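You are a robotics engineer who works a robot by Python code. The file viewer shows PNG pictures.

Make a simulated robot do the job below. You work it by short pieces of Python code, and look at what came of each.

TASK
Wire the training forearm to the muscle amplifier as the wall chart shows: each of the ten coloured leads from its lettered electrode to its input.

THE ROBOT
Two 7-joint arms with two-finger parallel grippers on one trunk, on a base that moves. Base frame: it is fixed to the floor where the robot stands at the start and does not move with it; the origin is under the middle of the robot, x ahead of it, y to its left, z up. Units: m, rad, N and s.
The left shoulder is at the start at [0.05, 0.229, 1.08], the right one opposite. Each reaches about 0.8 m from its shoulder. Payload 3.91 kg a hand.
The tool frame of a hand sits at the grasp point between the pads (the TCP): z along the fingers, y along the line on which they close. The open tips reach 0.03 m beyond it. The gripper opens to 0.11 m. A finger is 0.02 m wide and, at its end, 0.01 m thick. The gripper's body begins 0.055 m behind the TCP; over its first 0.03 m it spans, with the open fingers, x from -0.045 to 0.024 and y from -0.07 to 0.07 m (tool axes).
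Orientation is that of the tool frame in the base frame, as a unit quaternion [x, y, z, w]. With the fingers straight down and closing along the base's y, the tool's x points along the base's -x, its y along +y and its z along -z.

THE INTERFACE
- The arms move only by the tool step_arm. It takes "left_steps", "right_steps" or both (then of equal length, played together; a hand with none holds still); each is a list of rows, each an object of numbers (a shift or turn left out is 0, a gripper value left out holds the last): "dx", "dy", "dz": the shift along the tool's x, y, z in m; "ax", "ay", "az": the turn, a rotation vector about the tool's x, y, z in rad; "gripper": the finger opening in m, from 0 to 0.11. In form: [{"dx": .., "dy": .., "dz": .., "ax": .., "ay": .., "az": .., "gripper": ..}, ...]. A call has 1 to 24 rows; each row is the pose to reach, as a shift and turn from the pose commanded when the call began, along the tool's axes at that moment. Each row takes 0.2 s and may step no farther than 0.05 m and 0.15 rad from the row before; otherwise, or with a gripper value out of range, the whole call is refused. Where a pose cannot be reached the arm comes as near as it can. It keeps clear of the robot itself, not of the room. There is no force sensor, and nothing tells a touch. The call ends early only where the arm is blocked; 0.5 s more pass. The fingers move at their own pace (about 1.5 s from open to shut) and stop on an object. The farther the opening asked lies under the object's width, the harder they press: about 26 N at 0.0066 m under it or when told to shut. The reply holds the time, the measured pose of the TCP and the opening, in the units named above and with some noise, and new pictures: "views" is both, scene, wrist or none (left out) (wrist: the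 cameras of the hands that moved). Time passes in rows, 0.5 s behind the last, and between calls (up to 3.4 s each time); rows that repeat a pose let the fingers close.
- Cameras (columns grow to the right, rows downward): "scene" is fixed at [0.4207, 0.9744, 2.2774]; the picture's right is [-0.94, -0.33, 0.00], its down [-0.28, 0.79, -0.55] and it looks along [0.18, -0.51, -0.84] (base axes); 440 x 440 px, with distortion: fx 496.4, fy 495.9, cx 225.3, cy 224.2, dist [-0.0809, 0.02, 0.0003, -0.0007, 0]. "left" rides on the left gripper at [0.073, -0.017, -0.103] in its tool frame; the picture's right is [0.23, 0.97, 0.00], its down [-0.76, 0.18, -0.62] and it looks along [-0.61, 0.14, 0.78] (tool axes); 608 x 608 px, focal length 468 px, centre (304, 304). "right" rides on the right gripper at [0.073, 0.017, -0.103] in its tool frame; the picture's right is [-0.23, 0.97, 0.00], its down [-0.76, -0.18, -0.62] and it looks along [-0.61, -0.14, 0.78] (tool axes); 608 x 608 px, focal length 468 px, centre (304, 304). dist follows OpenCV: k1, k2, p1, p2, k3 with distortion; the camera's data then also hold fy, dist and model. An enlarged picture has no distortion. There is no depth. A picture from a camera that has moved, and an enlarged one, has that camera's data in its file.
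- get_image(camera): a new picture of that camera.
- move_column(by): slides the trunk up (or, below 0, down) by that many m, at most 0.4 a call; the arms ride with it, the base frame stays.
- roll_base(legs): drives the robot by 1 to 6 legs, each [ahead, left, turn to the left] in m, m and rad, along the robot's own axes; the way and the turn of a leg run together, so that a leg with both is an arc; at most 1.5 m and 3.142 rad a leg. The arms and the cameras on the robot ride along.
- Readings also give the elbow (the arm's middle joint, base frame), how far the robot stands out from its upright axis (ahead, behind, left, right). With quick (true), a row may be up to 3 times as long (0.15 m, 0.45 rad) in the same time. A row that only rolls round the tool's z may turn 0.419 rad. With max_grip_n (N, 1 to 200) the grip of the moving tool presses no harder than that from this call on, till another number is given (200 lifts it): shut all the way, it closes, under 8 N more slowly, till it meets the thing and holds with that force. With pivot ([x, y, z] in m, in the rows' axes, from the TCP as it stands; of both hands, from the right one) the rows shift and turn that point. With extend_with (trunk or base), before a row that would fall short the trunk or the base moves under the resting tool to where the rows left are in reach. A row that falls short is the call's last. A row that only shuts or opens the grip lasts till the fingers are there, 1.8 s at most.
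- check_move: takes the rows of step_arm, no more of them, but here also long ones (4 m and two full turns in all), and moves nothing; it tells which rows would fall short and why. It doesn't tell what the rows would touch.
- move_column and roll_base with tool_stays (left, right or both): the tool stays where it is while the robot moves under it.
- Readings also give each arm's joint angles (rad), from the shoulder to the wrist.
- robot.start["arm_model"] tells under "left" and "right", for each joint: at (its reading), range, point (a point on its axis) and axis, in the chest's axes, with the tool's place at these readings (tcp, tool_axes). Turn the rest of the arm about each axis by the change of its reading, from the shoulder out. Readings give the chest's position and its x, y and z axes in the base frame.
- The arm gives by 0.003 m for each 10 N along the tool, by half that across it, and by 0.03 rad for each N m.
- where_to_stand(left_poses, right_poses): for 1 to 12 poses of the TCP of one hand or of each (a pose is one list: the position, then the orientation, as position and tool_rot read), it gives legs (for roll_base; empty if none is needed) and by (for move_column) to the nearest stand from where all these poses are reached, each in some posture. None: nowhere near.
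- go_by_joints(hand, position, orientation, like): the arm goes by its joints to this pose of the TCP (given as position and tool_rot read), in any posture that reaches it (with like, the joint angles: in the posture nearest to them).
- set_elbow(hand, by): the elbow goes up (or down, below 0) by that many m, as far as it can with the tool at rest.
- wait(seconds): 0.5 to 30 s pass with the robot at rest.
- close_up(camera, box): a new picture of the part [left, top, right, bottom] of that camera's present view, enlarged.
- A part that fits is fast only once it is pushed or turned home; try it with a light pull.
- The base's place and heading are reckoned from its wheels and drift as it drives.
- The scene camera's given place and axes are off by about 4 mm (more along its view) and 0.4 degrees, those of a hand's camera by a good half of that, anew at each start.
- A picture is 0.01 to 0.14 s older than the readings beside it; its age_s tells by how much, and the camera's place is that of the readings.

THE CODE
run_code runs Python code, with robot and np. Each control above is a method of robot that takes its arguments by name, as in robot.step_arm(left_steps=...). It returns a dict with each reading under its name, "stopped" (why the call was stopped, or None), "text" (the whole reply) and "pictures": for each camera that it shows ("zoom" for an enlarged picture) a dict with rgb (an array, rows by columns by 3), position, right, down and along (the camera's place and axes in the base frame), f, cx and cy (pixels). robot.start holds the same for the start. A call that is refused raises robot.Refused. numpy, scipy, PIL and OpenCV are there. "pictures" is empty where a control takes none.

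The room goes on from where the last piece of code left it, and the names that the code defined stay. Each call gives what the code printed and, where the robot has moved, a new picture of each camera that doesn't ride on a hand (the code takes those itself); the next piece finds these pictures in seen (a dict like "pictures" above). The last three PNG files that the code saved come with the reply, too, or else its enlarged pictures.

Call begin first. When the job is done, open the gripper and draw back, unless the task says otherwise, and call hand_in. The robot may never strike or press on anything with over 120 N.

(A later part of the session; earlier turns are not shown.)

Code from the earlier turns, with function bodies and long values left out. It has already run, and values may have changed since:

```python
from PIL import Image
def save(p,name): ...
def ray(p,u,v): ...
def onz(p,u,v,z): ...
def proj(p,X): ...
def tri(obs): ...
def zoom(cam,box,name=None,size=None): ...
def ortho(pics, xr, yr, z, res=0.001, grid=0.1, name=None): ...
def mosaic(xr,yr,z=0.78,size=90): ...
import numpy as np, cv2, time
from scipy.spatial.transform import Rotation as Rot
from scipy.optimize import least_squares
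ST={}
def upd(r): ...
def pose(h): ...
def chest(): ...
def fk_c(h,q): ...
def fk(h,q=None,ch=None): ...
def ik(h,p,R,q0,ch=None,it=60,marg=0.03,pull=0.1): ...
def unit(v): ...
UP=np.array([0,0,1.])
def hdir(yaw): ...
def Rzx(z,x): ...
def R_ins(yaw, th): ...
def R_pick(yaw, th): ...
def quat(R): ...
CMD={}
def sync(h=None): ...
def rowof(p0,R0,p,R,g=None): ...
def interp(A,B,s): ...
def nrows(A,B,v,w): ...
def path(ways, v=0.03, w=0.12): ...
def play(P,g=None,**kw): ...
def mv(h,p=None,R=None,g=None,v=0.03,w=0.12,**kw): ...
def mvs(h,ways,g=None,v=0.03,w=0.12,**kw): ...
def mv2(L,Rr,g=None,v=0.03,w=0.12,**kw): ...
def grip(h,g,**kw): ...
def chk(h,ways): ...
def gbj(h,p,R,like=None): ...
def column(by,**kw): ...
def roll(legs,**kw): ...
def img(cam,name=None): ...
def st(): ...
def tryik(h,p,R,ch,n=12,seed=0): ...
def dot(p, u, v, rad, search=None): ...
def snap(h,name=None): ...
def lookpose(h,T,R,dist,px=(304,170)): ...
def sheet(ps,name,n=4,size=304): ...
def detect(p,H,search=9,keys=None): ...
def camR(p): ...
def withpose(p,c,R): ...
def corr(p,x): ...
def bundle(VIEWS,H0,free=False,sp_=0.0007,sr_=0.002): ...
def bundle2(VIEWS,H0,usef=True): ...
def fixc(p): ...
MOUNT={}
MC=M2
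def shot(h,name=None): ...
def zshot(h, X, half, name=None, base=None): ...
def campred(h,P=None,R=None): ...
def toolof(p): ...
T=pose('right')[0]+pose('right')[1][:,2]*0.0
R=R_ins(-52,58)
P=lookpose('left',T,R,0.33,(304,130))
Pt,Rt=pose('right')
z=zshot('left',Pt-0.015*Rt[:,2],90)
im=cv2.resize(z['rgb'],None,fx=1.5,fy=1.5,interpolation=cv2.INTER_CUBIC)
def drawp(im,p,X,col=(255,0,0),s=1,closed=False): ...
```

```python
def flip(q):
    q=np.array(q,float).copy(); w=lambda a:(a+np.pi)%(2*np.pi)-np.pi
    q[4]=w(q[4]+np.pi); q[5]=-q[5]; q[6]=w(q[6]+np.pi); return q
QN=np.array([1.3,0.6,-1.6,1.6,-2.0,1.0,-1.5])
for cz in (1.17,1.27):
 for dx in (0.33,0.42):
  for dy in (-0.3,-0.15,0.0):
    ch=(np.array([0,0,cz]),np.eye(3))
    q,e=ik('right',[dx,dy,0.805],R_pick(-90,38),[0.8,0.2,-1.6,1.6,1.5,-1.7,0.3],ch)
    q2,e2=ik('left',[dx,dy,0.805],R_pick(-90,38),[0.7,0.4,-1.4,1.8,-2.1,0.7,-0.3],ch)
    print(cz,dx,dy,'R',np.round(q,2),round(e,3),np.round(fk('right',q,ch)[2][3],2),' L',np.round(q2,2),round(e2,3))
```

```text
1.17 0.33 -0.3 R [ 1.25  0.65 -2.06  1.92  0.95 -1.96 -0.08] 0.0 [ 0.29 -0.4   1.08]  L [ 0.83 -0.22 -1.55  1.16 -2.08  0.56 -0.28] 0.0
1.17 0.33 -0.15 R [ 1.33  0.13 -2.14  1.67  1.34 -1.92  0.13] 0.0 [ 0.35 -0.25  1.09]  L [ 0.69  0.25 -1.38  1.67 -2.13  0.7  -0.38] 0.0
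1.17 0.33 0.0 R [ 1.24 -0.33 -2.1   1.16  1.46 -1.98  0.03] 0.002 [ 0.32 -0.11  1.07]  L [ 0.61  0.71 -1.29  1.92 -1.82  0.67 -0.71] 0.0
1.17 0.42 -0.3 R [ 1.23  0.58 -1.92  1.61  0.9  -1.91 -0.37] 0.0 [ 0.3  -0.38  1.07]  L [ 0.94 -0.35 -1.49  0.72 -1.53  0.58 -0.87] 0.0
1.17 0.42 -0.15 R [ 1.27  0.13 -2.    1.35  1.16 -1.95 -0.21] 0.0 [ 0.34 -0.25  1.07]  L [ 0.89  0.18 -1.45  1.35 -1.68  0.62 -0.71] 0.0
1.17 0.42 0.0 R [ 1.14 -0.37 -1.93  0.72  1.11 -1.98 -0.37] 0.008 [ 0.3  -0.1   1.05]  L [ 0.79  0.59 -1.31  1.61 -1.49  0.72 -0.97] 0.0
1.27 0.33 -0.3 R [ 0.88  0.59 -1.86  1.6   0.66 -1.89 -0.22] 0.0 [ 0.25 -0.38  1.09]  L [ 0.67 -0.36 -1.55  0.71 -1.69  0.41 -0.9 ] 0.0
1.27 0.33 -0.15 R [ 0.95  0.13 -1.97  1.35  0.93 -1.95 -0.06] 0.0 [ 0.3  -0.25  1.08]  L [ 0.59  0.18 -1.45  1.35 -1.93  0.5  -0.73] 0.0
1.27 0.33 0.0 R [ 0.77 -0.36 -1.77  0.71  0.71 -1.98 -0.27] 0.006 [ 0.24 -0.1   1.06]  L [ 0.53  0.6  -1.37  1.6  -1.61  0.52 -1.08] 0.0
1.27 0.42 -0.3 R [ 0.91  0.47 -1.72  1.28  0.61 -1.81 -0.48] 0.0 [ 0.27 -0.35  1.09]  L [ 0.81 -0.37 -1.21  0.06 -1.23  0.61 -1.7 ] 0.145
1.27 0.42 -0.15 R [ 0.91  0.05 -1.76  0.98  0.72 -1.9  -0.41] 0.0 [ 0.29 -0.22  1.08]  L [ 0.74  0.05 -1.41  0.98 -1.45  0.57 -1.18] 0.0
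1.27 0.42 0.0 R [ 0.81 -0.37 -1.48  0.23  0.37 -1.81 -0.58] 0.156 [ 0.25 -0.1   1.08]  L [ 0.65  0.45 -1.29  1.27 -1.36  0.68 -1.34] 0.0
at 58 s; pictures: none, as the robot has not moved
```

```python
def chs(x,y,yaw,cz): return np.array([x,y,cz]),Rot.from_euler('z',yaw,degrees=True).as_matrix()
QF=[0.9,0.2,-1.6,1.5,1.0,-1.6,-0.3]; QI=[0.7,0.4,-1.4,1.8,-2.1,0.7,-0.3]
for yaw in (-20,-35):
 for bx in (0.15,0.22):
  for dy in (0.2,0.3,0.4):
    ch=chs(bx,-0.035+dy,yaw,1.17)
    q,e=ik('right',[0.58,-0.035,0.805],R_pick(-90,38),QF,ch)
    q2,e2=ik('left',[0.547,-0.035,0.805],R_pick(-90,38),QI,ch)
    print(yaw,bx,dy,'R',np.round(q,2),round(e,3),np.round(fk('right',q,ch)[2][3],2),' L',np.round(q2,2),round(e2,3),np.round(fk('left',q2,ch)[2][3],2))
```

```text
-20 0.15 0.2 R [ 1.1  -0.15 -1.77  1.    0.67 -1.97 -0.67] 0.0 [ 0.39 -0.1   1.03]  L [ 0.66  0.44 -1.2   1.65 -2.17  0.64 -0.26] 0.0 [0.49 0.41 0.95]
-20 0.15 0.3 R [ 1.14  0.11 -1.76  1.17  0.64 -1.89 -0.73] 0.0 [ 0.38 -0.08  1.04]  L [ 0.84  0.15 -1.36  1.32 -2.15  0.56 -0.17] 0.0 [0.5  0.41 0.97]
-20 0.15 0.4 R [ 1.11  0.32 -1.66  1.21  0.51 -1.79 -0.89] 0.0 [ 0.34 -0.03  1.03]  L [ 1.   -0.22 -1.51  0.77 -1.78  0.43 -0.41] 0.0 [0.48 0.39 1.01]
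-20 0.22 0.2 R [ 1.23 -0.06 -2.01  1.37  0.99 -1.98 -0.34] 0.0 [ 0.47 -0.13  1.06]  L [ 0.45  0.39 -1.11  1.83 -2.46  0.77 -0.14] 0.0 [0.51 0.41 0.91]
-20 0.22 0.3 R [ 1.22  0.23 -1.94  1.52  0.81 -1.94 -0.47] 0.0 [ 0.44 -0.11  1.06]  L [ 0.67  0.13 -1.29  1.5  -2.48  0.69  0.01] 0.0 [0.54 0.42 0.93]
-20 0.22 0.4 R [ 1.13  0.49 -1.78  1.55  0.57 -1.87 -0.7 ] 0.0 [ 0.38 -0.08  1.05]  L [ 0.89 -0.19 -1.48  1.03 -2.3   0.5   0.05] 0.0 [0.54 0.41 0.98]
-35 0.15 0.2 R [ 0.91 -0.37 -1.53  0.61  0.18 -1.84 -1.  ] 0.094 [ 0.32 -0.07  1.  ]  L [ 0.36  0.66 -0.89  1.87 -2.34  0.67 -0.15] 0.0 [0.51 0.41 0.94]
-35 0.15 0.3 R [ 1.01 -0.27 -1.58  0.77  0.3  -1.77 -1.03] 0.0 [ 0.32 -0.01  1.01]  L [ 0.61  0.42 -1.07  1.59 -2.39  0.66 -0.03] 0.0 [0.53 0.41 0.94]
-35 0.15 0.4 R [ 1.05 -0.09 -1.54  0.8   0.29 -1.64 -1.13] 0.0 [0.31 0.04 1.02]  L [ 0.87  0.16 -1.3   1.18 -2.28  0.53  0.03] 0.0 [0.54 0.41 0.98]
-35 0.22 0.2 R [ 1.07 -0.31 -1.88  1.11  0.65 -1.98 -0.66] 0.004 [ 0.4  -0.1   1.02]  L [ 0.14  0.54 -0.8   2.02 -2.6   0.79 -0.09] 0.0 [0.52 0.41 0.9 ]
-35 0.22 0.3 R [ 1.1  -0.05 -1.81  1.25  0.55 -1.93 -0.76] 0.0 [ 0.37 -0.08  1.03]  L [ 0.45  0.34 -1.02  1.73 -2.66  0.78  0.09] 0.0 [0.56 0.41 0.91]
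-35 0.22 0.4 R [ 1.09  0.15 -1.7   1.27  0.43 -1.8  -0.93] 0.0 [ 0.34 -0.03  1.02]  L [ 0.74  0.11 -1.24  1.34 -2.6   0.65  0.24] 0.0 [0.58 0.41 0.95]
at 58 s; pictures: none, as the robot has not moved
```

```python
TH=38
def go(h,p,R=None,g=None,v=0.04,w=0.14,fix=True,**kw):
    # free-air move, checked first, relative to the measured pose
    sync(h); R=CMD[h][1] if R is None else R; p=CMD[h][0] if p is None else np.asarray(p,float)
    c=chk(h,[(p,R)])
    if 'every row' not in c: raise RuntimeError(c)
    return mv(h,p,R,g,v,w,**kw)
go('right',[0.72,-0.35,1.12],R_ins(0,30))
go('left',[0.62,0.15,1.05],R_ins(50,5),g=0.026); st()
go('left',[0.56,0.0,0.92],R_pick(-90,60)); st()
a=shot('left','a.png')
go('left',[0.55,-0.02,0.86],R_pick(-90,TH)); st()
b=shot('left','b.png')
```

```text
left [0.6166 0.1509 1.0508] w 0.0266 q [ 1.67  0.48 -1.46  2.05 -1.48  1.74 -0.7 ] el [0.5918 0.4345 1.2078]
right [ 0.721  -0.3509  1.1194] w 0.0117 q [ 1.76  1.45 -1.43  1.87 -1.66  1.4  -2.72] el [ 0.361  -0.4541  1.1902]
base [0.259, 0.0791, -0.002] chest [0.2563, 0.0806, 1.1764] out [0.489, 0.295, 0.413, 0.594] t 63.4
left [ 0.5608 -0.0021  0.9201] w 0.0266 q [ 1.19  0.34 -1.54  2.07 -2.    1.13  0.15] el [0.5852 0.3948 1.0678]
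right [ 0.7204 -0.3496  1.1182] w 0.0117 q [ 1.76  1.45 -1.43  1.87 -1.66  1.4  -2.72] el [ 0.361  -0.4541  1.1902]
base [0.259, 0.0791, -0.002] chest [0.2562, 0.0807, 1.1764] out [0.489, 0.295, 0.365, 0.594] t 65.3
left [ 0.5496 -0.0192  0.8598] w 0.0266 q [ 0.9   0.46 -1.59  2.01 -2.24  0.63 -0.01] el [0.5306 0.4296 0.9977]
right [ 0.7204 -0.3498  1.1179] w 0.0117 q [ 1.76  1.45 -1.43  1.88 -1.66  1.4  -2.72] el [ 0.361  -0.4541  1.1902]
base [0.259, 0.0791, -0.002] chest [0.2563, 0.0795, 1.1773] out [0.489, 0.295, 0.404, 0.594] t 66.4
at 66 s; pictures: scene, a.png, b.png
```

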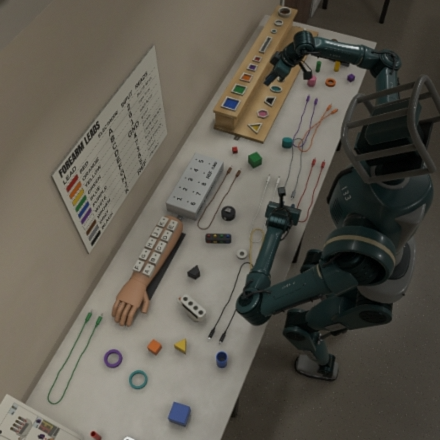

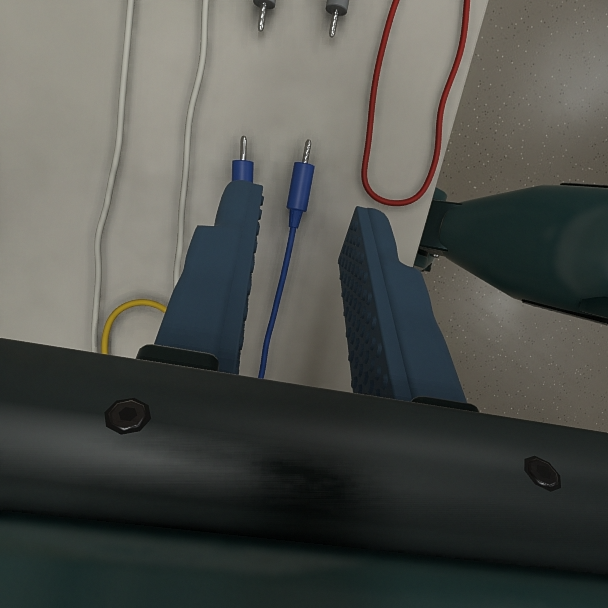

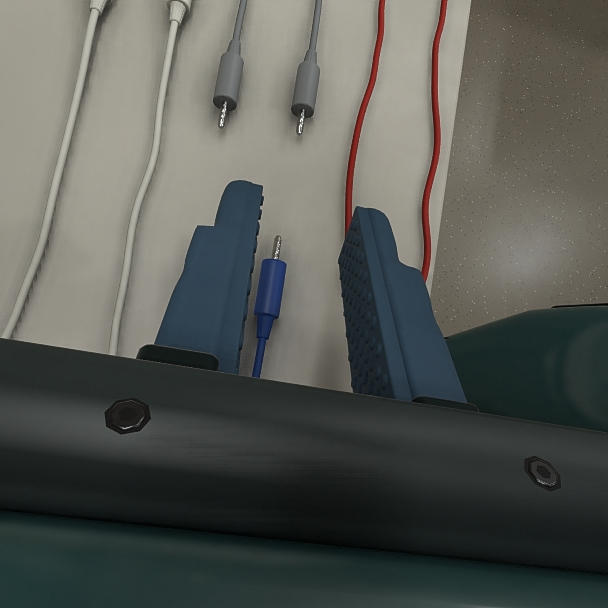

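```python
print(tri([(a,308,140),(b,277.5,236)]), tri([(a,333,37),(b,299,135)]), tri([(a,261,31),(b,221.5,128)]))
z1=zshot('left',(272,285),60,'a.png')
go('left',[0.59,0.02,0.86],R_pick(-110,TH),g=0.05)
c=shot('left','b.png')
z2=zshot('left',np.array([0.55,-0.04,0.78]),60,'c.png')
```

```text
(array([ 0.5504, -0.0686,  0.7684]), [0.0, 0.0]) (array([ 0.5476, -0.1253,  0.766 ]), [0.0004, 0.0004]) (array([ 0.586 , -0.1189,  0.7663]), [0.0001, 0.0001])
at 68 s; pictures: scene, a.png, b.png, c.png
```

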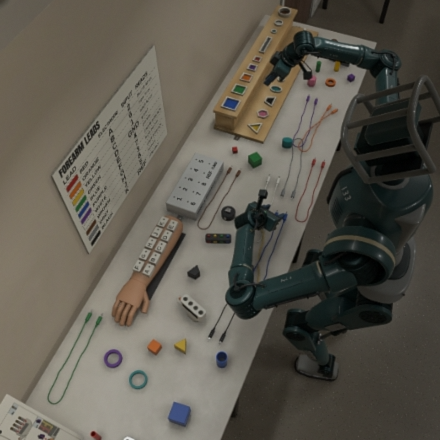

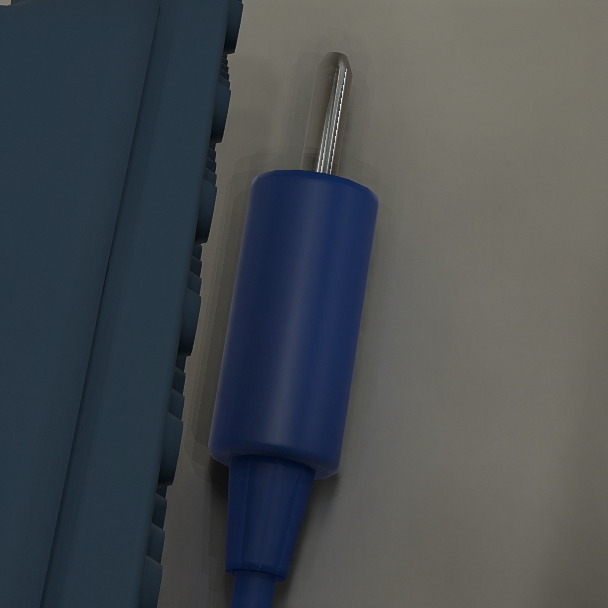

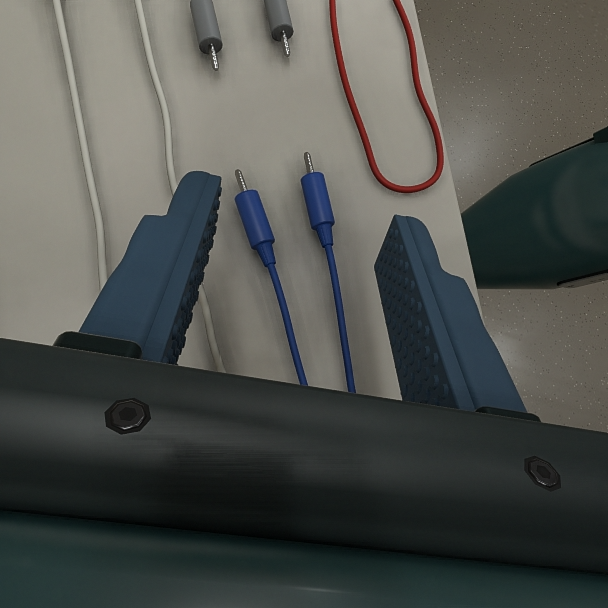

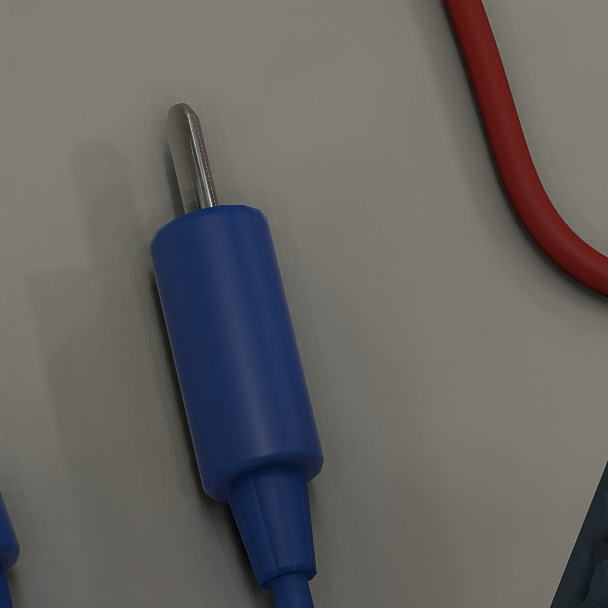

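```python
lib=r'''
from scipy.ndimage import map_coordinates, gaussian_filter
PD=dict(rb=0.006,Lb=0.026,rp=0.00175,Lp=0.013,rs=0.004,rs2=0.0026,Ls=0.011)
def sil(p,F,d,D=None,parts='bfpt',nb=14):
    """silhouette sample points of the plug: returns 3D points, 3D outward normals, part tags"""
    D=D or PD; c=np.asarray(p['position']); w=c-F; a=np.dot(w,d); e1=w-a*d; L=np.linalg.norm(e1); e1=e1/L; e2=np.cross(d,e1)
    X=[];N=[];T=[]
    def side(r,ss,tag,r2=None):
        for i,s in enumerate(ss):
            rr=r if r2 is None else r+(r2-r)*i/(len(ss)-1)
            ca=rr/L; sa=np.sqrt(1-ca*ca)
            for sg in(1,-1):
                n=ca*e1+sg*sa*e2; X.append(F+d*s+rr*n); N.append(n); T.append(tag)
    if 'b' in parts: side(D['rb'],np.linspace(-0.0012,-D['Lb']+0.0015,nb),'b')
    if 'B' in parts: side(D['rb'],np.linspace(-0.0012,-0.007,6),'b')
    if 'f' in parts:
        sg=1 if a<0 else -1   # rim that forms the outline
        for t in np.radians([-62,-52,-42,-32,32,42,52,62]):
            n=sg*np.cos(t)*e1+np.sin(t)*e2; X.append(F+(D['rb']-0.0005)*n-0.0001*d); N.append(d); T.append('f')
    if 'r' in parts:
        sg=-1 if a<-D['Lb'] else 1
        for t in np.radians([-62,-54,54,62]):
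            n=sg*np.cos(t)*e1+np.sin(t)*e2; X.append(F-d*(D['Lb']-0.0002)+(D['rb']-0.0005)*n); N.append(-d); T.append('r')
    if 's' in parts: side(D['rs'],np.linspace(-D['Lb']-0.002,-D['Lb']-D['Ls']+0.001,5),'s',D['rs2'])
    if 'p' in parts: side(D['rp'],np.linspace(0.004,D['Lp']-0.0025,6),'p')
    if 't' in parts:
        C=F+d*(D['Lp']-D['rp']); v=unit(c-C); u=unit(d-v*np.dot(d,v)); x=np.cross(v,u)
        for t in np.radians([-20,-10,0,10,20]):
            n=np.cos(t)*u+np.sin(t)*x; X.append(C+D['rp']*n); N.append(n); T.append('t')
    return np.array(X),np.array(N),np.array(T)
def edges(p,X,N,rng):
    if '_sm' not in p: p['_sm']=[gaussian_filter(p['rgb'][...,k].astype(np.float32),1.0) for k in range(3)]
    uv=proj(p,X); n=proj(p,X+N*1e-4)-uv; sc=p['f']/np.mean((X-p['position'])@p['along']); n/=np.linalg.norm(n,axis=1)[:,None]
    R=max(2.0,rng*sc); ts=np.arange(-R,R+.01,0.5); tg=np.stack([-n[:,1],n[:,0]],1)
    G=0
    for o in(-2,0,2):
        P=uv[:,None]+o*tg[:,None]+ts[None,:,None]*n[:,None]
        V=np.stack([map_coordinates(s,[P[...,1],P[...,0]],order=1,mode='nearest') for s in p['_sm']],-1)
        G=G+np.gradient(np.log(V+25),axis=1)
    G=np.linalg.norm(G,axis=2)/3; Gw=G*np.exp(-0.5*(ts/R/0.9)**2); k=Gw.argmax(1); g=G[np.arange(len(k)),k]
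    H,W=p['rgb'].shape[:2]; ok=(k>0)&(k<len(ts)-1)&(g>0.006)&(uv[:,0]>2)&(uv[:,0]<W-3)&(uv[:,1]>2)&(uv[:,1]<H-3)
    kk=np.clip(k,1,len(ts)-2); i=np.arange(len(k)); y0,y1,y2=G[i,kk-1],G[i,kk],G[i,kk+1]; den=y0-2*y1+y2
    off=np.where(den<-1e-9,0.5*(y0-y2)/np.minimum(den,-1e-9),0).clip(-1,1)
    return uv+(ts[kk]+0.5*off)[:,None]*n,n,ok,sc
def fitplug(pics,make,x0,prior,parts='bfpt',rngs=(0.0015,0.001,0.0006,0.0004)):
    """make(x)->(F,d,D); prior(x)->residuals"""
    x=np.array(x0,float); pl=parts if isinstance(parts,list) else [parts]*len(pics)
    for rng in rngs:
        F,d,D=make(x); E=[edges(p,*sil(p,F,d,D,q)[:2],rng) for p,q in zip(pics,pl)]
        def res(x):
            F,d,D=make(x); r=[]
            for p,q,(e,n,ok,sc) in zip(pics,pl,E):
                r.append((((proj(p,sil(p,F,d,D,q)[0])-e)*n).sum(1)/sc/0.00015)[ok])
            r=np.concatenate(r); return np.r_[np.sign(r)*np.sqrt(2*np.log1p(r*r/2)*1.0),prior(x)]
        s=least_squares(res,x,x_scale=0.001,diff_step=None); x=s.x
    F,d,D=make(x); rr=np.concatenate([(((proj(p,sil(p,F,d,D,q)[0])-e)*n).sum(1)/sc)[ok] for p,q,(e,n,ok,sc) in zip(pics,pl,E)])
    ntot=sum(len(e[2]) for e in E)
    return x,dict(inl=round(float((np.abs(rr)<0.0002).sum()/ntot),2),med=round(float(np.median(np.abs(rr)))*1000,3))
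def overlay(p,F,d,D=None,parts='bfrspt',im=None):
    im=np.ascontiguousarray(p['rgb']).copy() if im is None else im
    for (u,v) in proj(p,sil(p,F,d,D,parts)[0]): cv2.circle(im,(int(u*16),int(v*16)),24,(255,0,255),-1,cv2.LINE_AA,4)
    return im
def dvec(yaw,el): return np.array([np.cos(yaw)*np.cos(el),np.sin(yaw)*np.cos(el),np.sin(el)])
def hcat(ims,name,h=None):
    h=h or min(i.shape[0] for i in ims)
    Image.fromarray(np.hstack([cv2.resize(i,(int(i.shape[1]*h/i.shape[0]),h),interpolation=cv2.INTER_AREA) for i in ims])).save(name)
'''
open('/workdir/lib2.py','w').write(lib); exec(lib)
print(tri([(z1,337,53),(z2,179,103)]), tri([(a,308,140),(b,277.5,236),(c,307,152)]), tri([(a,333,37),(b,299,135),(c,289,57)]),tri([(a,261,31),(b,221.5,128),(c,216,70)]),tri([(a,244,137),(c,237,170)]))
for z,pts in((z1,[(337,53),(252,185),(379,203),(209,455),(339,470),(255,575),(303,160),(341,163)]),):
    Q=np.array([onz(z,u,v,0.768) for u,v in pts]); print(Q*1000)
```

```text
(array([ 0.5504, -0.0678,  0.7715]), [0.0001, 0.0001]) (array([ 0.5504, -0.0675,  0.7717]), [0.0006, 0.0003, 0.0006]) (array([ 0.5474, -0.1244,  0.7674]), [0.0004, 0.0006, 0.0007]) (array([ 0.5859, -0.1184,  0.7673]), [0.0002, 0.0001, 0.0002]) (array([ 0.5853, -0.0623,  0.7699]), [0.0002, 0.0002])
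[[550.1862 -69.3302 768.    ]
 [555.8243 -55.1028 768.    ]
 [544.1267 -55.7414 768.    ]
 [555.4761 -29.72   768.    ]
 [543.8936 -30.4496 768.    ]
 [549.7324 -19.8704 768.    ]
 [551.6392 -58.4044 768.    ]
 [548.1619 -58.8309 768.    ]]
at 68 s; pictures: none, as the robot has not moved
```

```python
def mk(x):
    D=dict(PD); D.update(rb=x[5],Lb=x[6],rp=x[7],Lp=x[8],Ls=x[9]); return x[:3],dvec(x[3],x[4]),D
x0=[0.5503,-0.0548,0.770,np.radians(-89),0,0.0058,0.026,0.00175,0.013,0.011]
x,q=fitplug([z1,z2],mk,x0,lambda x:(x-np.array(x0))/np.array([.01,.01,.01,.3,.3,.002,.003,.001,.003,.001]),'bfrpt'); print(x*1000,np.degrees(x[3:5]),q)
F,d,D=mk(x); hcat([overlay(z1,F,d,D),overlay(z2,F,d,D)],'a.png')
```

```text
[  549.8955   -54.7653   770.2985 -1585.9791   -55.0461     5.7832    25.8163     0.5653    13.9247    11.    ] [-90.8699  -3.1539] {'inl': 0.84, 'med': 0.079}
at 68 s; pictures: a.png
```

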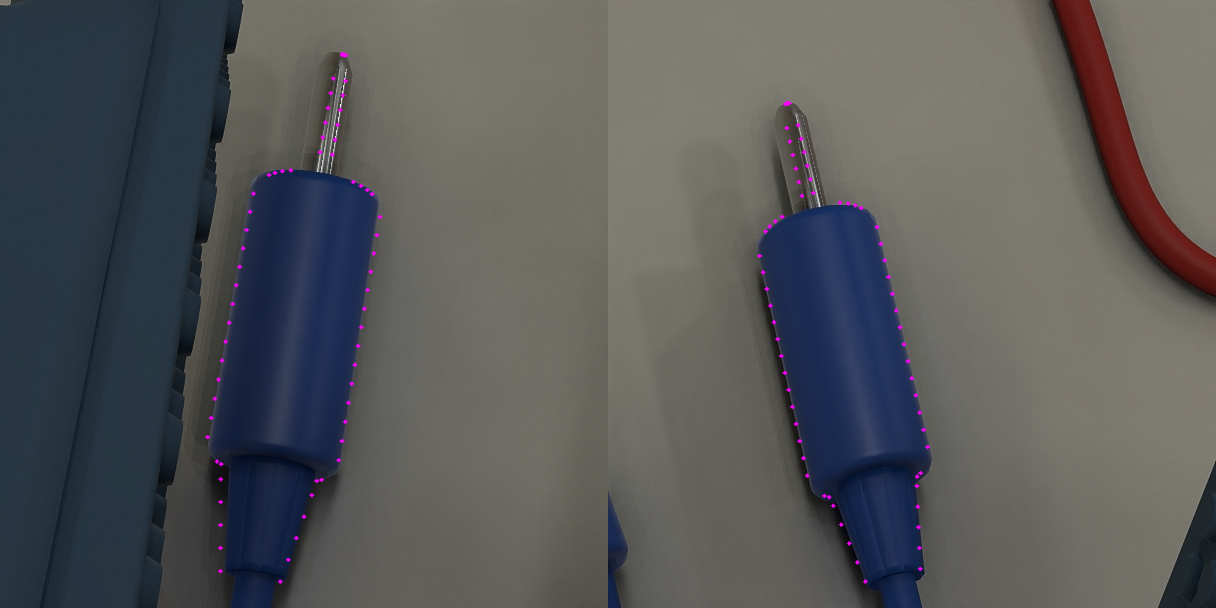

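```python
PD.update(rb=0.00575,Lb=0.026,Lp=0.014,rp=0.00175,rs=0.0038,rs2=0.0025,Ls=0.011)
ZAX=0.7685
CORNER=np.array([-0.01,0,0.03]); SG=0.0175
def fit_table(z,F0,yaw0,parts='bft',zax=None):
    zax=zax or ZAX
    mk=lambda x:(np.array([x[0],x[1],zax]),dvec(x[2],0),PD)
    x0=np.array([F0[0],F0[1],yaw0]); x,q=fitplug([z],mk,x0,lambda x:(x-x0)/[.01,.01,.3],parts)
    return mk(x)[0],x[2],q
def pickpose(F,yaw,hc,th=None):
    R=R_pick(np.degrees(yaw),th or TH); C=F-SG*dvec(yaw,0); C[2]=hc; return C-R@CORNER,R
F,yw,q=fit_table(z1,[0.5499,-0.0555],np.radians(-90)); print(F,np.degrees(yw),q)
P,R=pickpose(F,yw,0.785); go('left',P+[0,0,0.02],R,g=0.026); go('left',P,R)
z=zshot('left',F-0.008*dvec(yw,0),75); F,yw,q=fit_table(z,F,yw); print(F,np.degrees(yw),q, toolof(z)[0]-P)
hcat([overlay(z,F,dvec(yw,0)),shot('left')['rgb']],'a.png')
```

```text
[ 0.55   -0.0558  0.7685] -89.90971749541522 {'inl': 0.88, 'med': 0.049}
[ 0.5494 -0.0573  0.7685] -89.43284585352404 {'inl': 0.88, 'med': 0.03} [-0.0025 -0.0011  0.001 ]
at 70 s; pictures: scene, a.png
```

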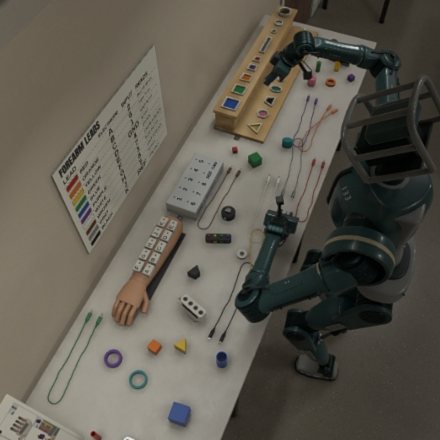

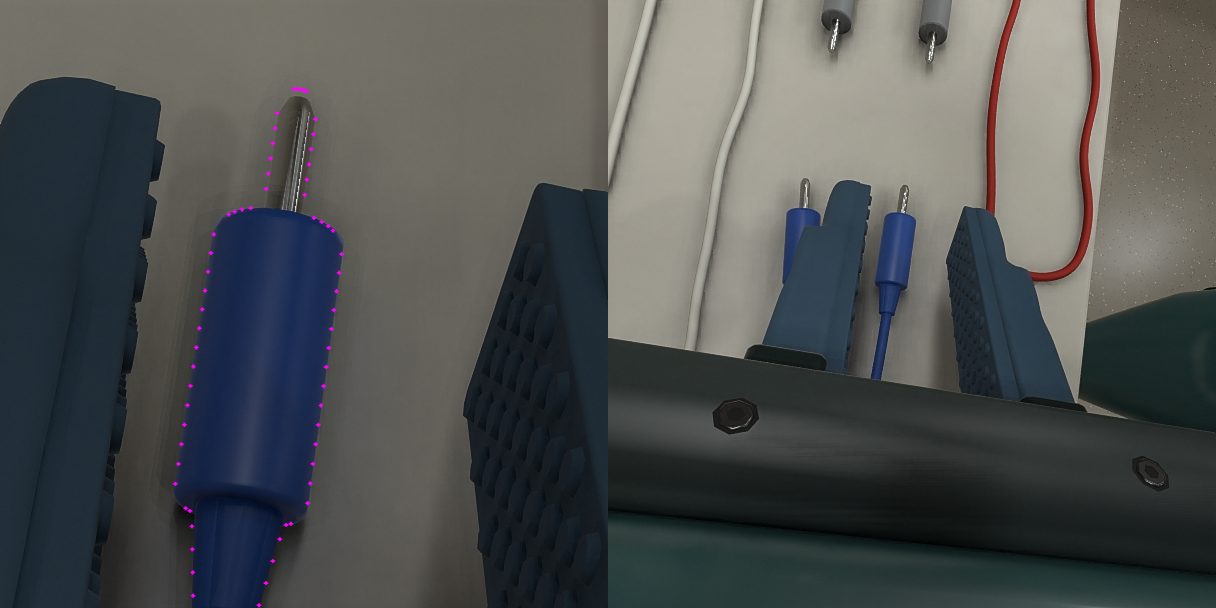

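```python
PD['Lp']=0.0133
def rel(h,dp,dR=None,g=None,v=0.01,**kw):
    # shift (world) and optional turn (world rotation matrix about the TCP) relative to the commanded pose
    P0,R0=pose(h); CMD[h]=(P0,R0); R1=R0 if dR is None else dR@R0
    Pm=path({h:[(P0+np.asarray(dp,float),R1)]},v,0.12)[h]
    r=upd(robot.step_arm(**{h+'_steps':[rowof(P0,R0,p,R,g) for p,R in Pm]},**kw)); sync(h); return r
def intool(z,F,d):
    P,R=toolof(z); return R.T@(F-P),R.T@d
Pt,Rt=toolof(z); P,R=pickpose(F,yw,0.769)
rel('left',P-Pt,R@Rt.T)
def fit_free(z,F0,yaw0):
    mk=lambda x:(x[:3],dvec(x[3],0),PD); x0=np.r_[F0,yaw0]
    x,q=fitplug([z],mk,x0,lambda x:(x-x0)/[.01,.01,.01,.3],'bfr'); return x[:3],x[3],q
for i in range(7):
    z=zshot('left',F-0.008*dvec(yw,0),75); Ff,y2,q=fit_free(z,F,yw); Pt,Rt=toolof(z)
    print(i,'corner read %.4f cam %.4f fk %.4f'%((pose('left')[0]+pose('left')[1]@CORNER)[2],(Pt+Rt@CORNER)[2],(fk('left')[0]+fk('left')[1]@CORNER)[2]),'plug',Ff,'rel corner',(Ff-Pt-Rt@CORNER)*1000,q, (proj(z,Ff)[0]-[z['cx'],z['cy']])/z['f']*467.6)
    if i<6: rel('left',[0,0,-0.0012])
hcat([overlay(z,Ff,dvec(y2,0)),shot('left')['rgb']],'a.png')
```

```text
0 corner read 0.7691 cam 0.7688 fk 0.7692 plug [ 0.5507 -0.0552  0.7691] rel corner [ -0.1958 -16.6688   0.2543] {'inl': 0.97, 'med': 0.012} [   3.7571 -100.8904]
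1 corner read 0.7671 cam 0.7683 fk 0.7684 plug [ 0.5502 -0.0557  0.7695] rel corner [ -0.1763 -16.7088   1.2704] {'inl': 1.0, 'med': 0.011} [   4.2184 -102.3634]
2 corner read 0.7660 cam 0.7665 fk 0.7671 plug [ 0.5503 -0.0559  0.7689] rel corner [ -0.1419 -16.7669   2.3936] {'inl': 1.0, 'med': 0.014} [   4.7606 -104.0958]
3 corner read 0.7635 cam 0.7654 fk 0.7660 plug [ 0.5497 -0.056   0.7689] rel corner [  0.0136 -16.7658   3.4892] {'inl': 0.97, 'med': 0.012} [   5.0572 -105.6623]
4 corner read 0.7646 cam 0.7650 fk 0.7648 plug [ 0.5511 -0.0566  0.77  ] rel corner [  0.1424 -17.245    5.0492] {'inl': 0.75, 'med': 0.024} [   5.7116 -109.3123]
5 corner read 0.7622 cam 0.7621 fk 0.7640 plug [ 0.5507 -0.0561  0.7677] rel corner [  0.2473 -16.6974   5.6918] {'inl': 1.0, 'med': 0.012} [   5.5558 -108.7193]
6 corner read 0.7614 cam 0.7607 fk 0.7627 plug [ 0.5498 -0.0579  0.7675] rel corner [  0.4271 -19.7447   6.8118] {'inl': 0.85, 'med': 0.017} [   7.0049 -119.1871]
at 73 s; pictures: scene, a.png
```

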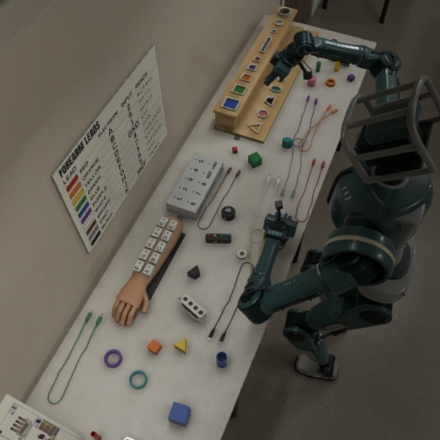

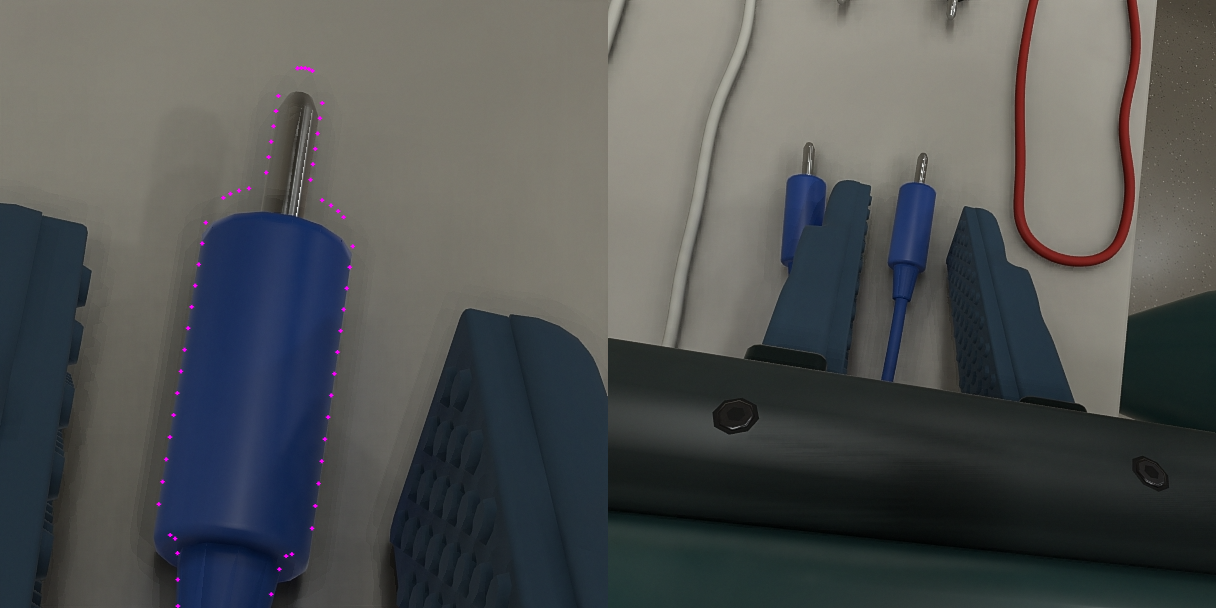

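```python
def toolcam(h): return withpose(dict(f=467.6,cx=303.5,cy=303.5),*MOUNT[h])
def ztool(h,Xt,half=75):
    # enlarged picture round tool-frame point Xt; returns (picture in world frame, same in tool frame)
    u,v=proj(toolcam(h),Xt)[0]; z=zshot(h,(u,v),half); return z,withpose(z,*MOUNT[h])
def score(p,F,d,parts):
    X,N,T=sil(p,F,d,None,parts); e,n,ok,sc=edges(p,X,N,0.0004); r=np.abs(((proj(p,X)-e)*n).sum(1))/sc
    return np.sum(ok&(r<0.0002))/len(X)
def multifit(pics,mk,x0,prior,parts,starts):
    best=None
    for dx in starts:
        x,q=fitplug(pics,mk,np.array(x0)+dx,prior,parts)
        if best is None or q['inl']>best[1]['inl']: best=(x,q)
        if q['inl']>=0.96: break
    return best
def fit_lying(zt,Ft,dt,up,parts='bfr',wide=False):
    # tool frame; axis stays level (normal to up); free: 3 position + heading
    dt=unit(dt-up*np.dot(dt,up)); lat=np.cross(up,dt)
    mk=lambda x:(Ft+x[0]*dt+x[1]*lat+x[2]*up,dt*np.cos(x[3])+lat*np.sin(x[3]),PD)
    S=[(0,0),(.002,0),(-.002,0),(0,.002),(0,-.002)]+([(a,b) for a in(-.004,-.002,0,.002,.004) for b in(-.004,-.002,0,.002,.004)] if wide else [])
    x,q=multifit([zt],mk,np.zeros(4),lambda x:x/[.01,.01,.005,.3],parts,[np.array([a,b,0,0]) for a,b in S]); return mk(x)[0],mk(x)[1],q
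Rt=pose('left')[1]; upt=Rt.T@UP; dt=Rt.T@dvec(yw,0); Ft=CORNER+0.0167*dt+0.0068*upt
for i in range(4):
    z,zt=ztool('left',Ft-0.008*dt); Ft,dt,q=fit_lying(zt,Ft,dt,upt)
    hgt=np.dot(Ft-CORNER,upt); print(i,'fk %.4f'%(fk('left')[0]+fk('left')[1]@CORNER)[2],'height over corner %.2f along %.2f lat %.2f'%(hgt*1000,np.dot(Ft-CORNER,dt)*1000,Ft[1]*1000),q)
    if i>0 and hgt-last<0.0006: break
    last=hgt
    if i<3: rel('left',[0,0,-0.001])
hcat([overlay(zt,Ft,dt),shot('left')['rgb']],'a.png')
```

```text
0 fk 0.7627 height over corner 7.15 along 17.51 lat -0.33 {'inl': 1.0, 'med': 0.012}
1 fk 0.7606 height over corner 8.16 along 17.30 lat -0.32 {'inl': 1.0, 'med': 0.015}
2 fk 0.7612 height over corner 8.24 along 17.11 lat -0.27 {'inl': 1.0, 'med': 0.013}
at 74 s; pictures: scene, a.png
```

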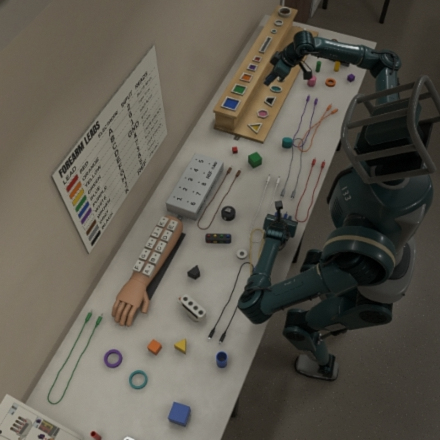

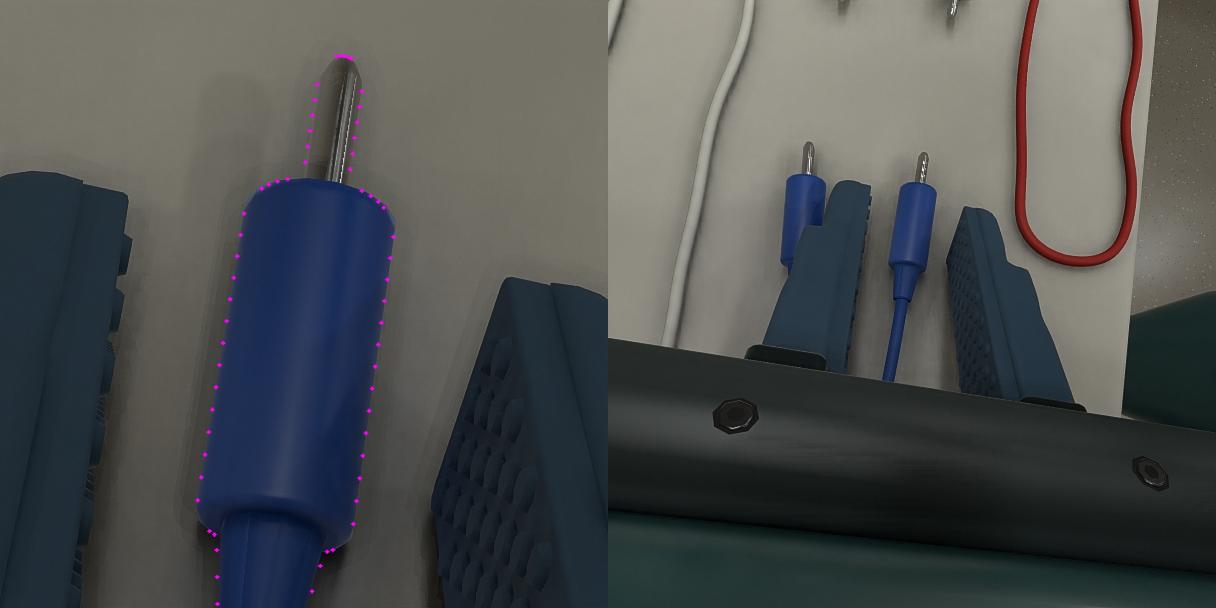

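```python
rel('left',[0,0,0.0013]); print(grip('left',0.0))
def fit_held(zt,Ft,dt,parts='bft',wide=False):
    # tool frame; free: position (3) and both tilts
    lat=np.array([0,1.,0]); n=unit(np.cross(dt,lat))
    mk=lambda x:(Ft+x[0]*dt+x[1]*lat+x[2]*n,unit(dt+x[3]*lat+x[4]*n),PD)
    S=[(0,0),(.002,0),(-.002,0),(0,.0015),(0,-.0015)]+([(a,b) for a in(-.004,-.002,0,.002,.004) for b in(-.003,0,.003)] if wide else [])
    x,q=multifit([zt],mk,np.zeros(5),lambda x:x/[.01,.005,.005,.1,.1],parts,[np.array([a,b,0,0,0]) for a,b in S]); return mk(x)[0],mk(x)[1],q
def showfit(Ft,dt,q=''): print('F',np.round(Ft*1000,2),'theta %.2f side %.2f'%(np.degrees(np.arctan2(dt[0],dt[2])),np.degrees(dt[1])),'tip',np.round((Ft+dt*PD['Lp'])*1000,2),q)
showfit(Ft,dt)
z,zt=ztool('left',Ft-0.012*dt); F1,d1,q=fit_held(zt,Ft,dt,'bfrt'); showfit(F1,d1,q); i1=overlay(zt,F1,d1)
rel('left',[0,0,0.04]); print(ST['left_width'])
z,zt=ztool('left',Ft-0.012*dt); F2,d2,q=fit_held(zt,F1,d1,'bfrt'); showfit(F2,d2,q)
hcat([i1,overlay(zt,F2,d2)],'a.png'); zoom('scene',[235,180,315,260],'b.png')
```

```text
0.0104
F [ 6.97 -0.27 38.52] theta 37.63 side 0.13 tip [15.09 -0.24 49.05] 
F [ 8.93 -2.31 32.13] theta 23.88 side 1.97 tip [14.31 -1.85 44.29] {'inl': 0.62, 'med': 0.098}
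0.0104
F [10.39 -4.46 29.58] theta 23.12 side -2.49 tip [15.61 -5.04 41.8 ] {'inl': 0.67, 'med': 0.058}
at 77 s; pictures: scene, a.png, b.png
```

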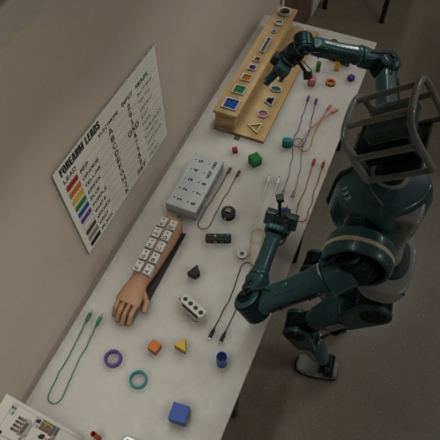

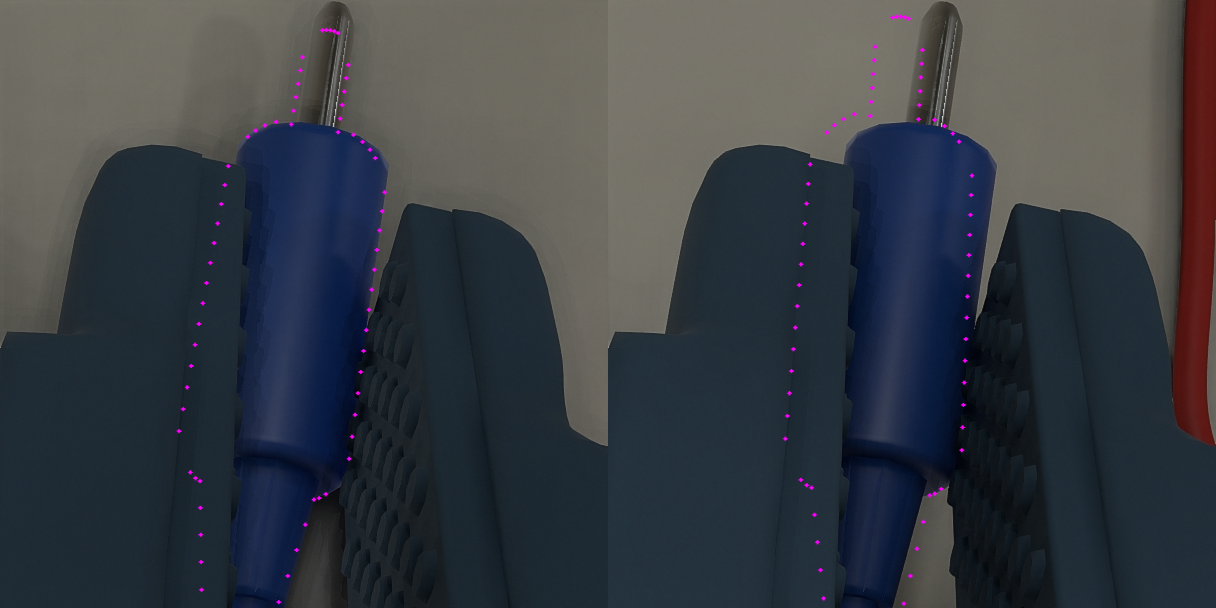

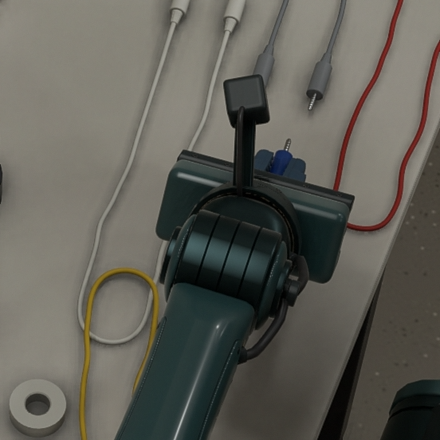

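```python
lib=r'''
_sil0=globals().get('_sil0',sil)
def occl(c,X,w):
    # tool frame: is the sight line c->X blocked by a finger (or is a finger right behind it, which is fine)?
    out=np.zeros(len(X),bool)
    for sg in(1,-1):
        lo=np.array([-0.0108,w/2-0.0004 if sg>0 else -w/2-0.012,-0.06]); hi=np.array([0.0108,w/2+0.012 if sg>0 else -w/2+0.0004,0.0305])
        D=X-c; D=np.where(np.abs(D)<1e-9,1e-9,D); t1=(lo-c)/D; t2=(hi-c)/D
        tn=np.minimum(t1,t2).max(1); tf=np.maximum(t1,t2).min(1); out|=(tn<tf)&(tn<1.0)&(tf>0)
    return out
def fitplug(pics,make,x0,prior,parts='bfpt',rngs=(0.0015,0.001,0.0006,0.0004)):
    x=np.array(x0,float); pl=parts if isinstance(parts,list) else [parts]*len(pics)
    for rng in rngs:
        F,d,D=make(x); E=[]; ntot=0
        for p,q in zip(pics,pl):
            X,N,T=sil(p,F,d,D,q); e,n,ok,sc=edges(p,X,N,rng)
            vis=~occl(np.asarray(p['position']),X,p['occ']) if p.get('occ') else np.ones(len(X),bool)
            E.append((e,n,ok&vis,sc)); ntot+=vis.sum()
        def raw(x):
            F,d,D=make(x)
            return np.concatenate([(((proj(p,sil(p,F,d,D,q)[0])-e)*n).sum(1)/sc)[ok] for p,q,(e,n,ok,sc) in zip(pics,pl,E)])
        def res(x):
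            r=raw(x)/0.00012; return np.r_[np.sign(r)*np.sqrt(2*np.log1p(r*r/2)),prior(x)]
        x=least_squares(res,x,x_scale=0.001,max_nfev=30).x
    rr=raw(x)
    return x,dict(inl=round(float((np.abs(rr)<0.0002).sum()/max(ntot,1)),2),med=round(float(np.median(np.abs(rr)))*1000,3) if len(rr) else 9,n=int(ntot))
def overlay(p,F,d,D=None,parts='bfrspt',im=None):
    im=np.ascontiguousarray(p['rgb']).copy() if im is None else im
    X=sil(p,F,d,D,parts)[0]
    if p.get('occ'): X=X[~occl(np.asarray(p['position']),X,p['occ'])]
    for (u,v) in proj(p,X): cv2.circle(im,(int(u*16),int(v*16)),24,(255,0,255),-1,cv2.LINE_AA,4)
    return im
'''
open('/workdir/lib3.py','w').write(lib); exec(lib)
def fit_held(zts,Ft,dt,parts='bfrt',wide=False,sig=(.005,.002,.002,.05,.05)):
    lat=np.array([0,1.,0]); n=unit(np.cross(dt,lat))
    mk=lambda x:(Ft+x[0]*dt+x[1]*lat+x[2]*n,unit(dt+x[3]*lat+x[4]*n),PD)
    S=[(0,0),(.002,0),(-.002,0),(0,.0015),(0,-.0015)]+([(a,b) for a in(-.004,-.002,0,.002,.004) for b in(-.003,0,.003)] if wide else [])
    x,q=multifit(zts,mk,np.zeros(5),lambda x:x/np.array(sig),parts,[np.array([a,b,0,0,0]) for a,b in S]); return mk(x)[0],mk(x)[1],q
z,zt=ztool('left',Ft-0.006*dt); zt['occ']=0.0104
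F2,d2,q=fit_held([zt],Ft,dt); showfit(F2,d2,q)
hcat([overlay(zt,Ft,dt),overlay(zt,F2,d2)],'a.png')
# lift, keeping the hand over the lead
go('left',[0.56,0.05,1.05]); zoom('scene',[190,150,340,330],'b.png',660)
```

```text
F [ 7.03 -1.35 38.76] theta 36.77 side 0.18 tip [14.99 -1.31 49.42] {'inl': 0.86, 'med': 0.016, 'n': 29}
at 78 s; pictures: scene, a.png, b.png
```

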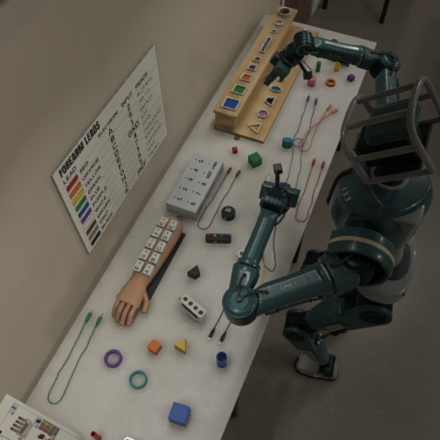

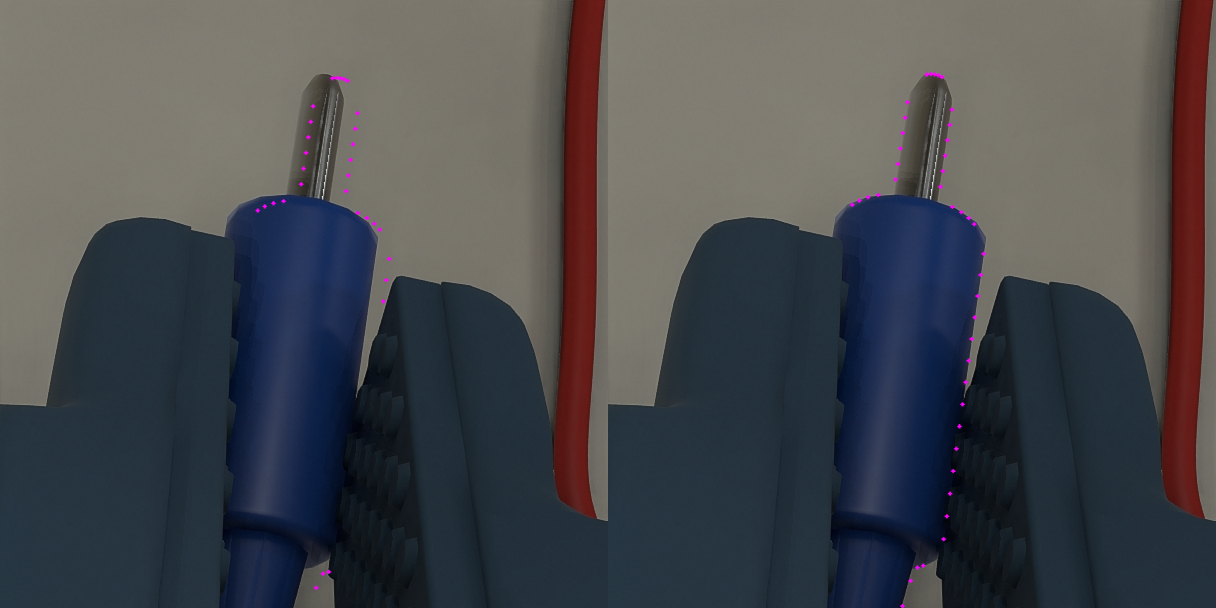

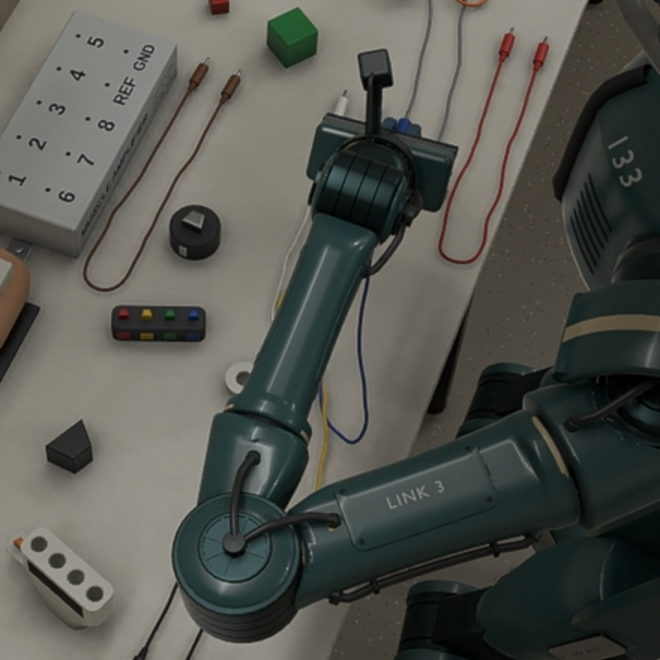

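```python
HELD={'left':(F2,d2)}
sync(); q=ST['right_joint angles']
P=np.array([0.66,-0.30,1.10]); R=R_ins(60,40)
qq,e=ik('right',P,R,flip(q)); print(qq,e)
t=time.time(); r=gbj('right',P,R,qq); st(); print(time.time()-t)
go('right',[0.62,-0.25,1.05],R_ins(100,50),g=0.06); st()
a=shot('right'); Image.fromarray(a['rgb'][::-1,::-1]).save('a.png')
```

```text
[ 1.3615  1.6209 -1.1377  1.8634  2.1453 -1.2879 -0.8148] 2.317844938105432e-16
left [0.5597 0.0481 1.0514] w 0.0103 q [ 1.41  0.72 -1.44  2.34 -1.7   0.77  0.08] el [0.5532 0.4957 1.1369]
right [ 0.6605 -0.2993  1.0997] w 0.0117 q [ 1.39  1.62 -1.16  1.86  2.15 -1.29 -0.82] el [ 0.3101 -0.4599  1.1832]
base [0.259, 0.0791, -0.002] chest [0.2566, 0.0803, 1.1737] out [0.444, 0.295, 0.479, 0.594] t 84.0
3.0616908073425293
left [0.5597 0.048  1.0514] w 0.0103 q [ 1.41  0.72 -1.44  2.34 -1.7   0.77  0.08] el [0.5532 0.4957 1.1369]
right [ 0.6201 -0.2502  1.0498] w 0.0601 q [ 1.26  1.48 -1.24  1.77  2.41 -1.51 -1.49] el [ 0.3473 -0.4557  1.1669]
base [0.259, 0.0791, -0.002] chest [0.2566, 0.0802, 1.1737] out [0.435, 0.295, 0.479, 0.592] t 85.7
at 86 s; pictures: scene, a.png
```

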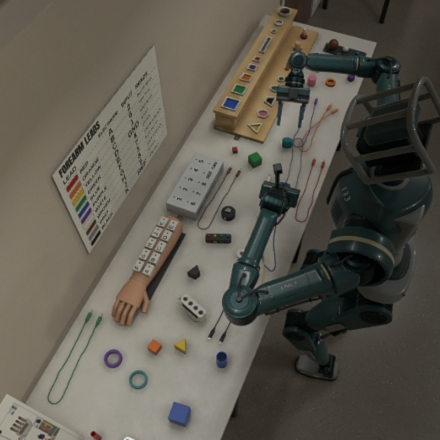

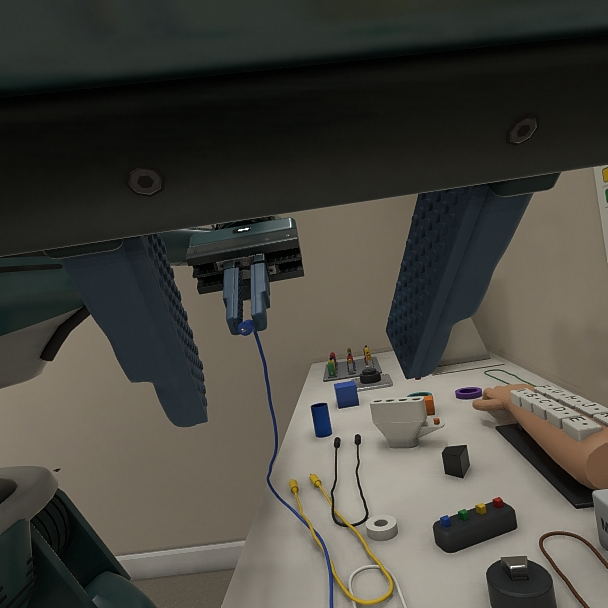

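```python
go('left',[0.58,0.20,1.08],R_pick(-90,55))
roll([[-0.03,0.14,0]]); st()
F0=np.array([0.584,-0.049,ZAX]); P,R=pickpose(F0,np.radians(-97),0.762)
ways=[([0.62,-0.05,1.0],R_ins(90,20)),([0.59,-0.02,0.92],R_pick(-97,65)),(P+[0,0,0.04],R),(P,R)]
print(chk('right',ways))
zoom('scene',[190,150,340,330],'b.png',660)
```

```text
left [0.549  0.3391 1.0805] w 0.0103 q [ 1.54  1.12 -1.29  2.33 -1.2   1.18 -0.36] el [0.434  0.7178 1.1735]
right [ 0.5899 -0.112   1.0501] w 0.0601 q [ 1.25  1.48 -1.24  1.77  2.41 -1.51 -1.49] el [ 0.3213 -0.3166  1.1666]
base [0.2258, 0.219, 0.001] chest [0.2266, 0.2175, 1.1752] out [0.435, 0.295, 0.561, 0.592] t 89.1
every row is in reach
at 89 s; pictures: scene, b.png
```

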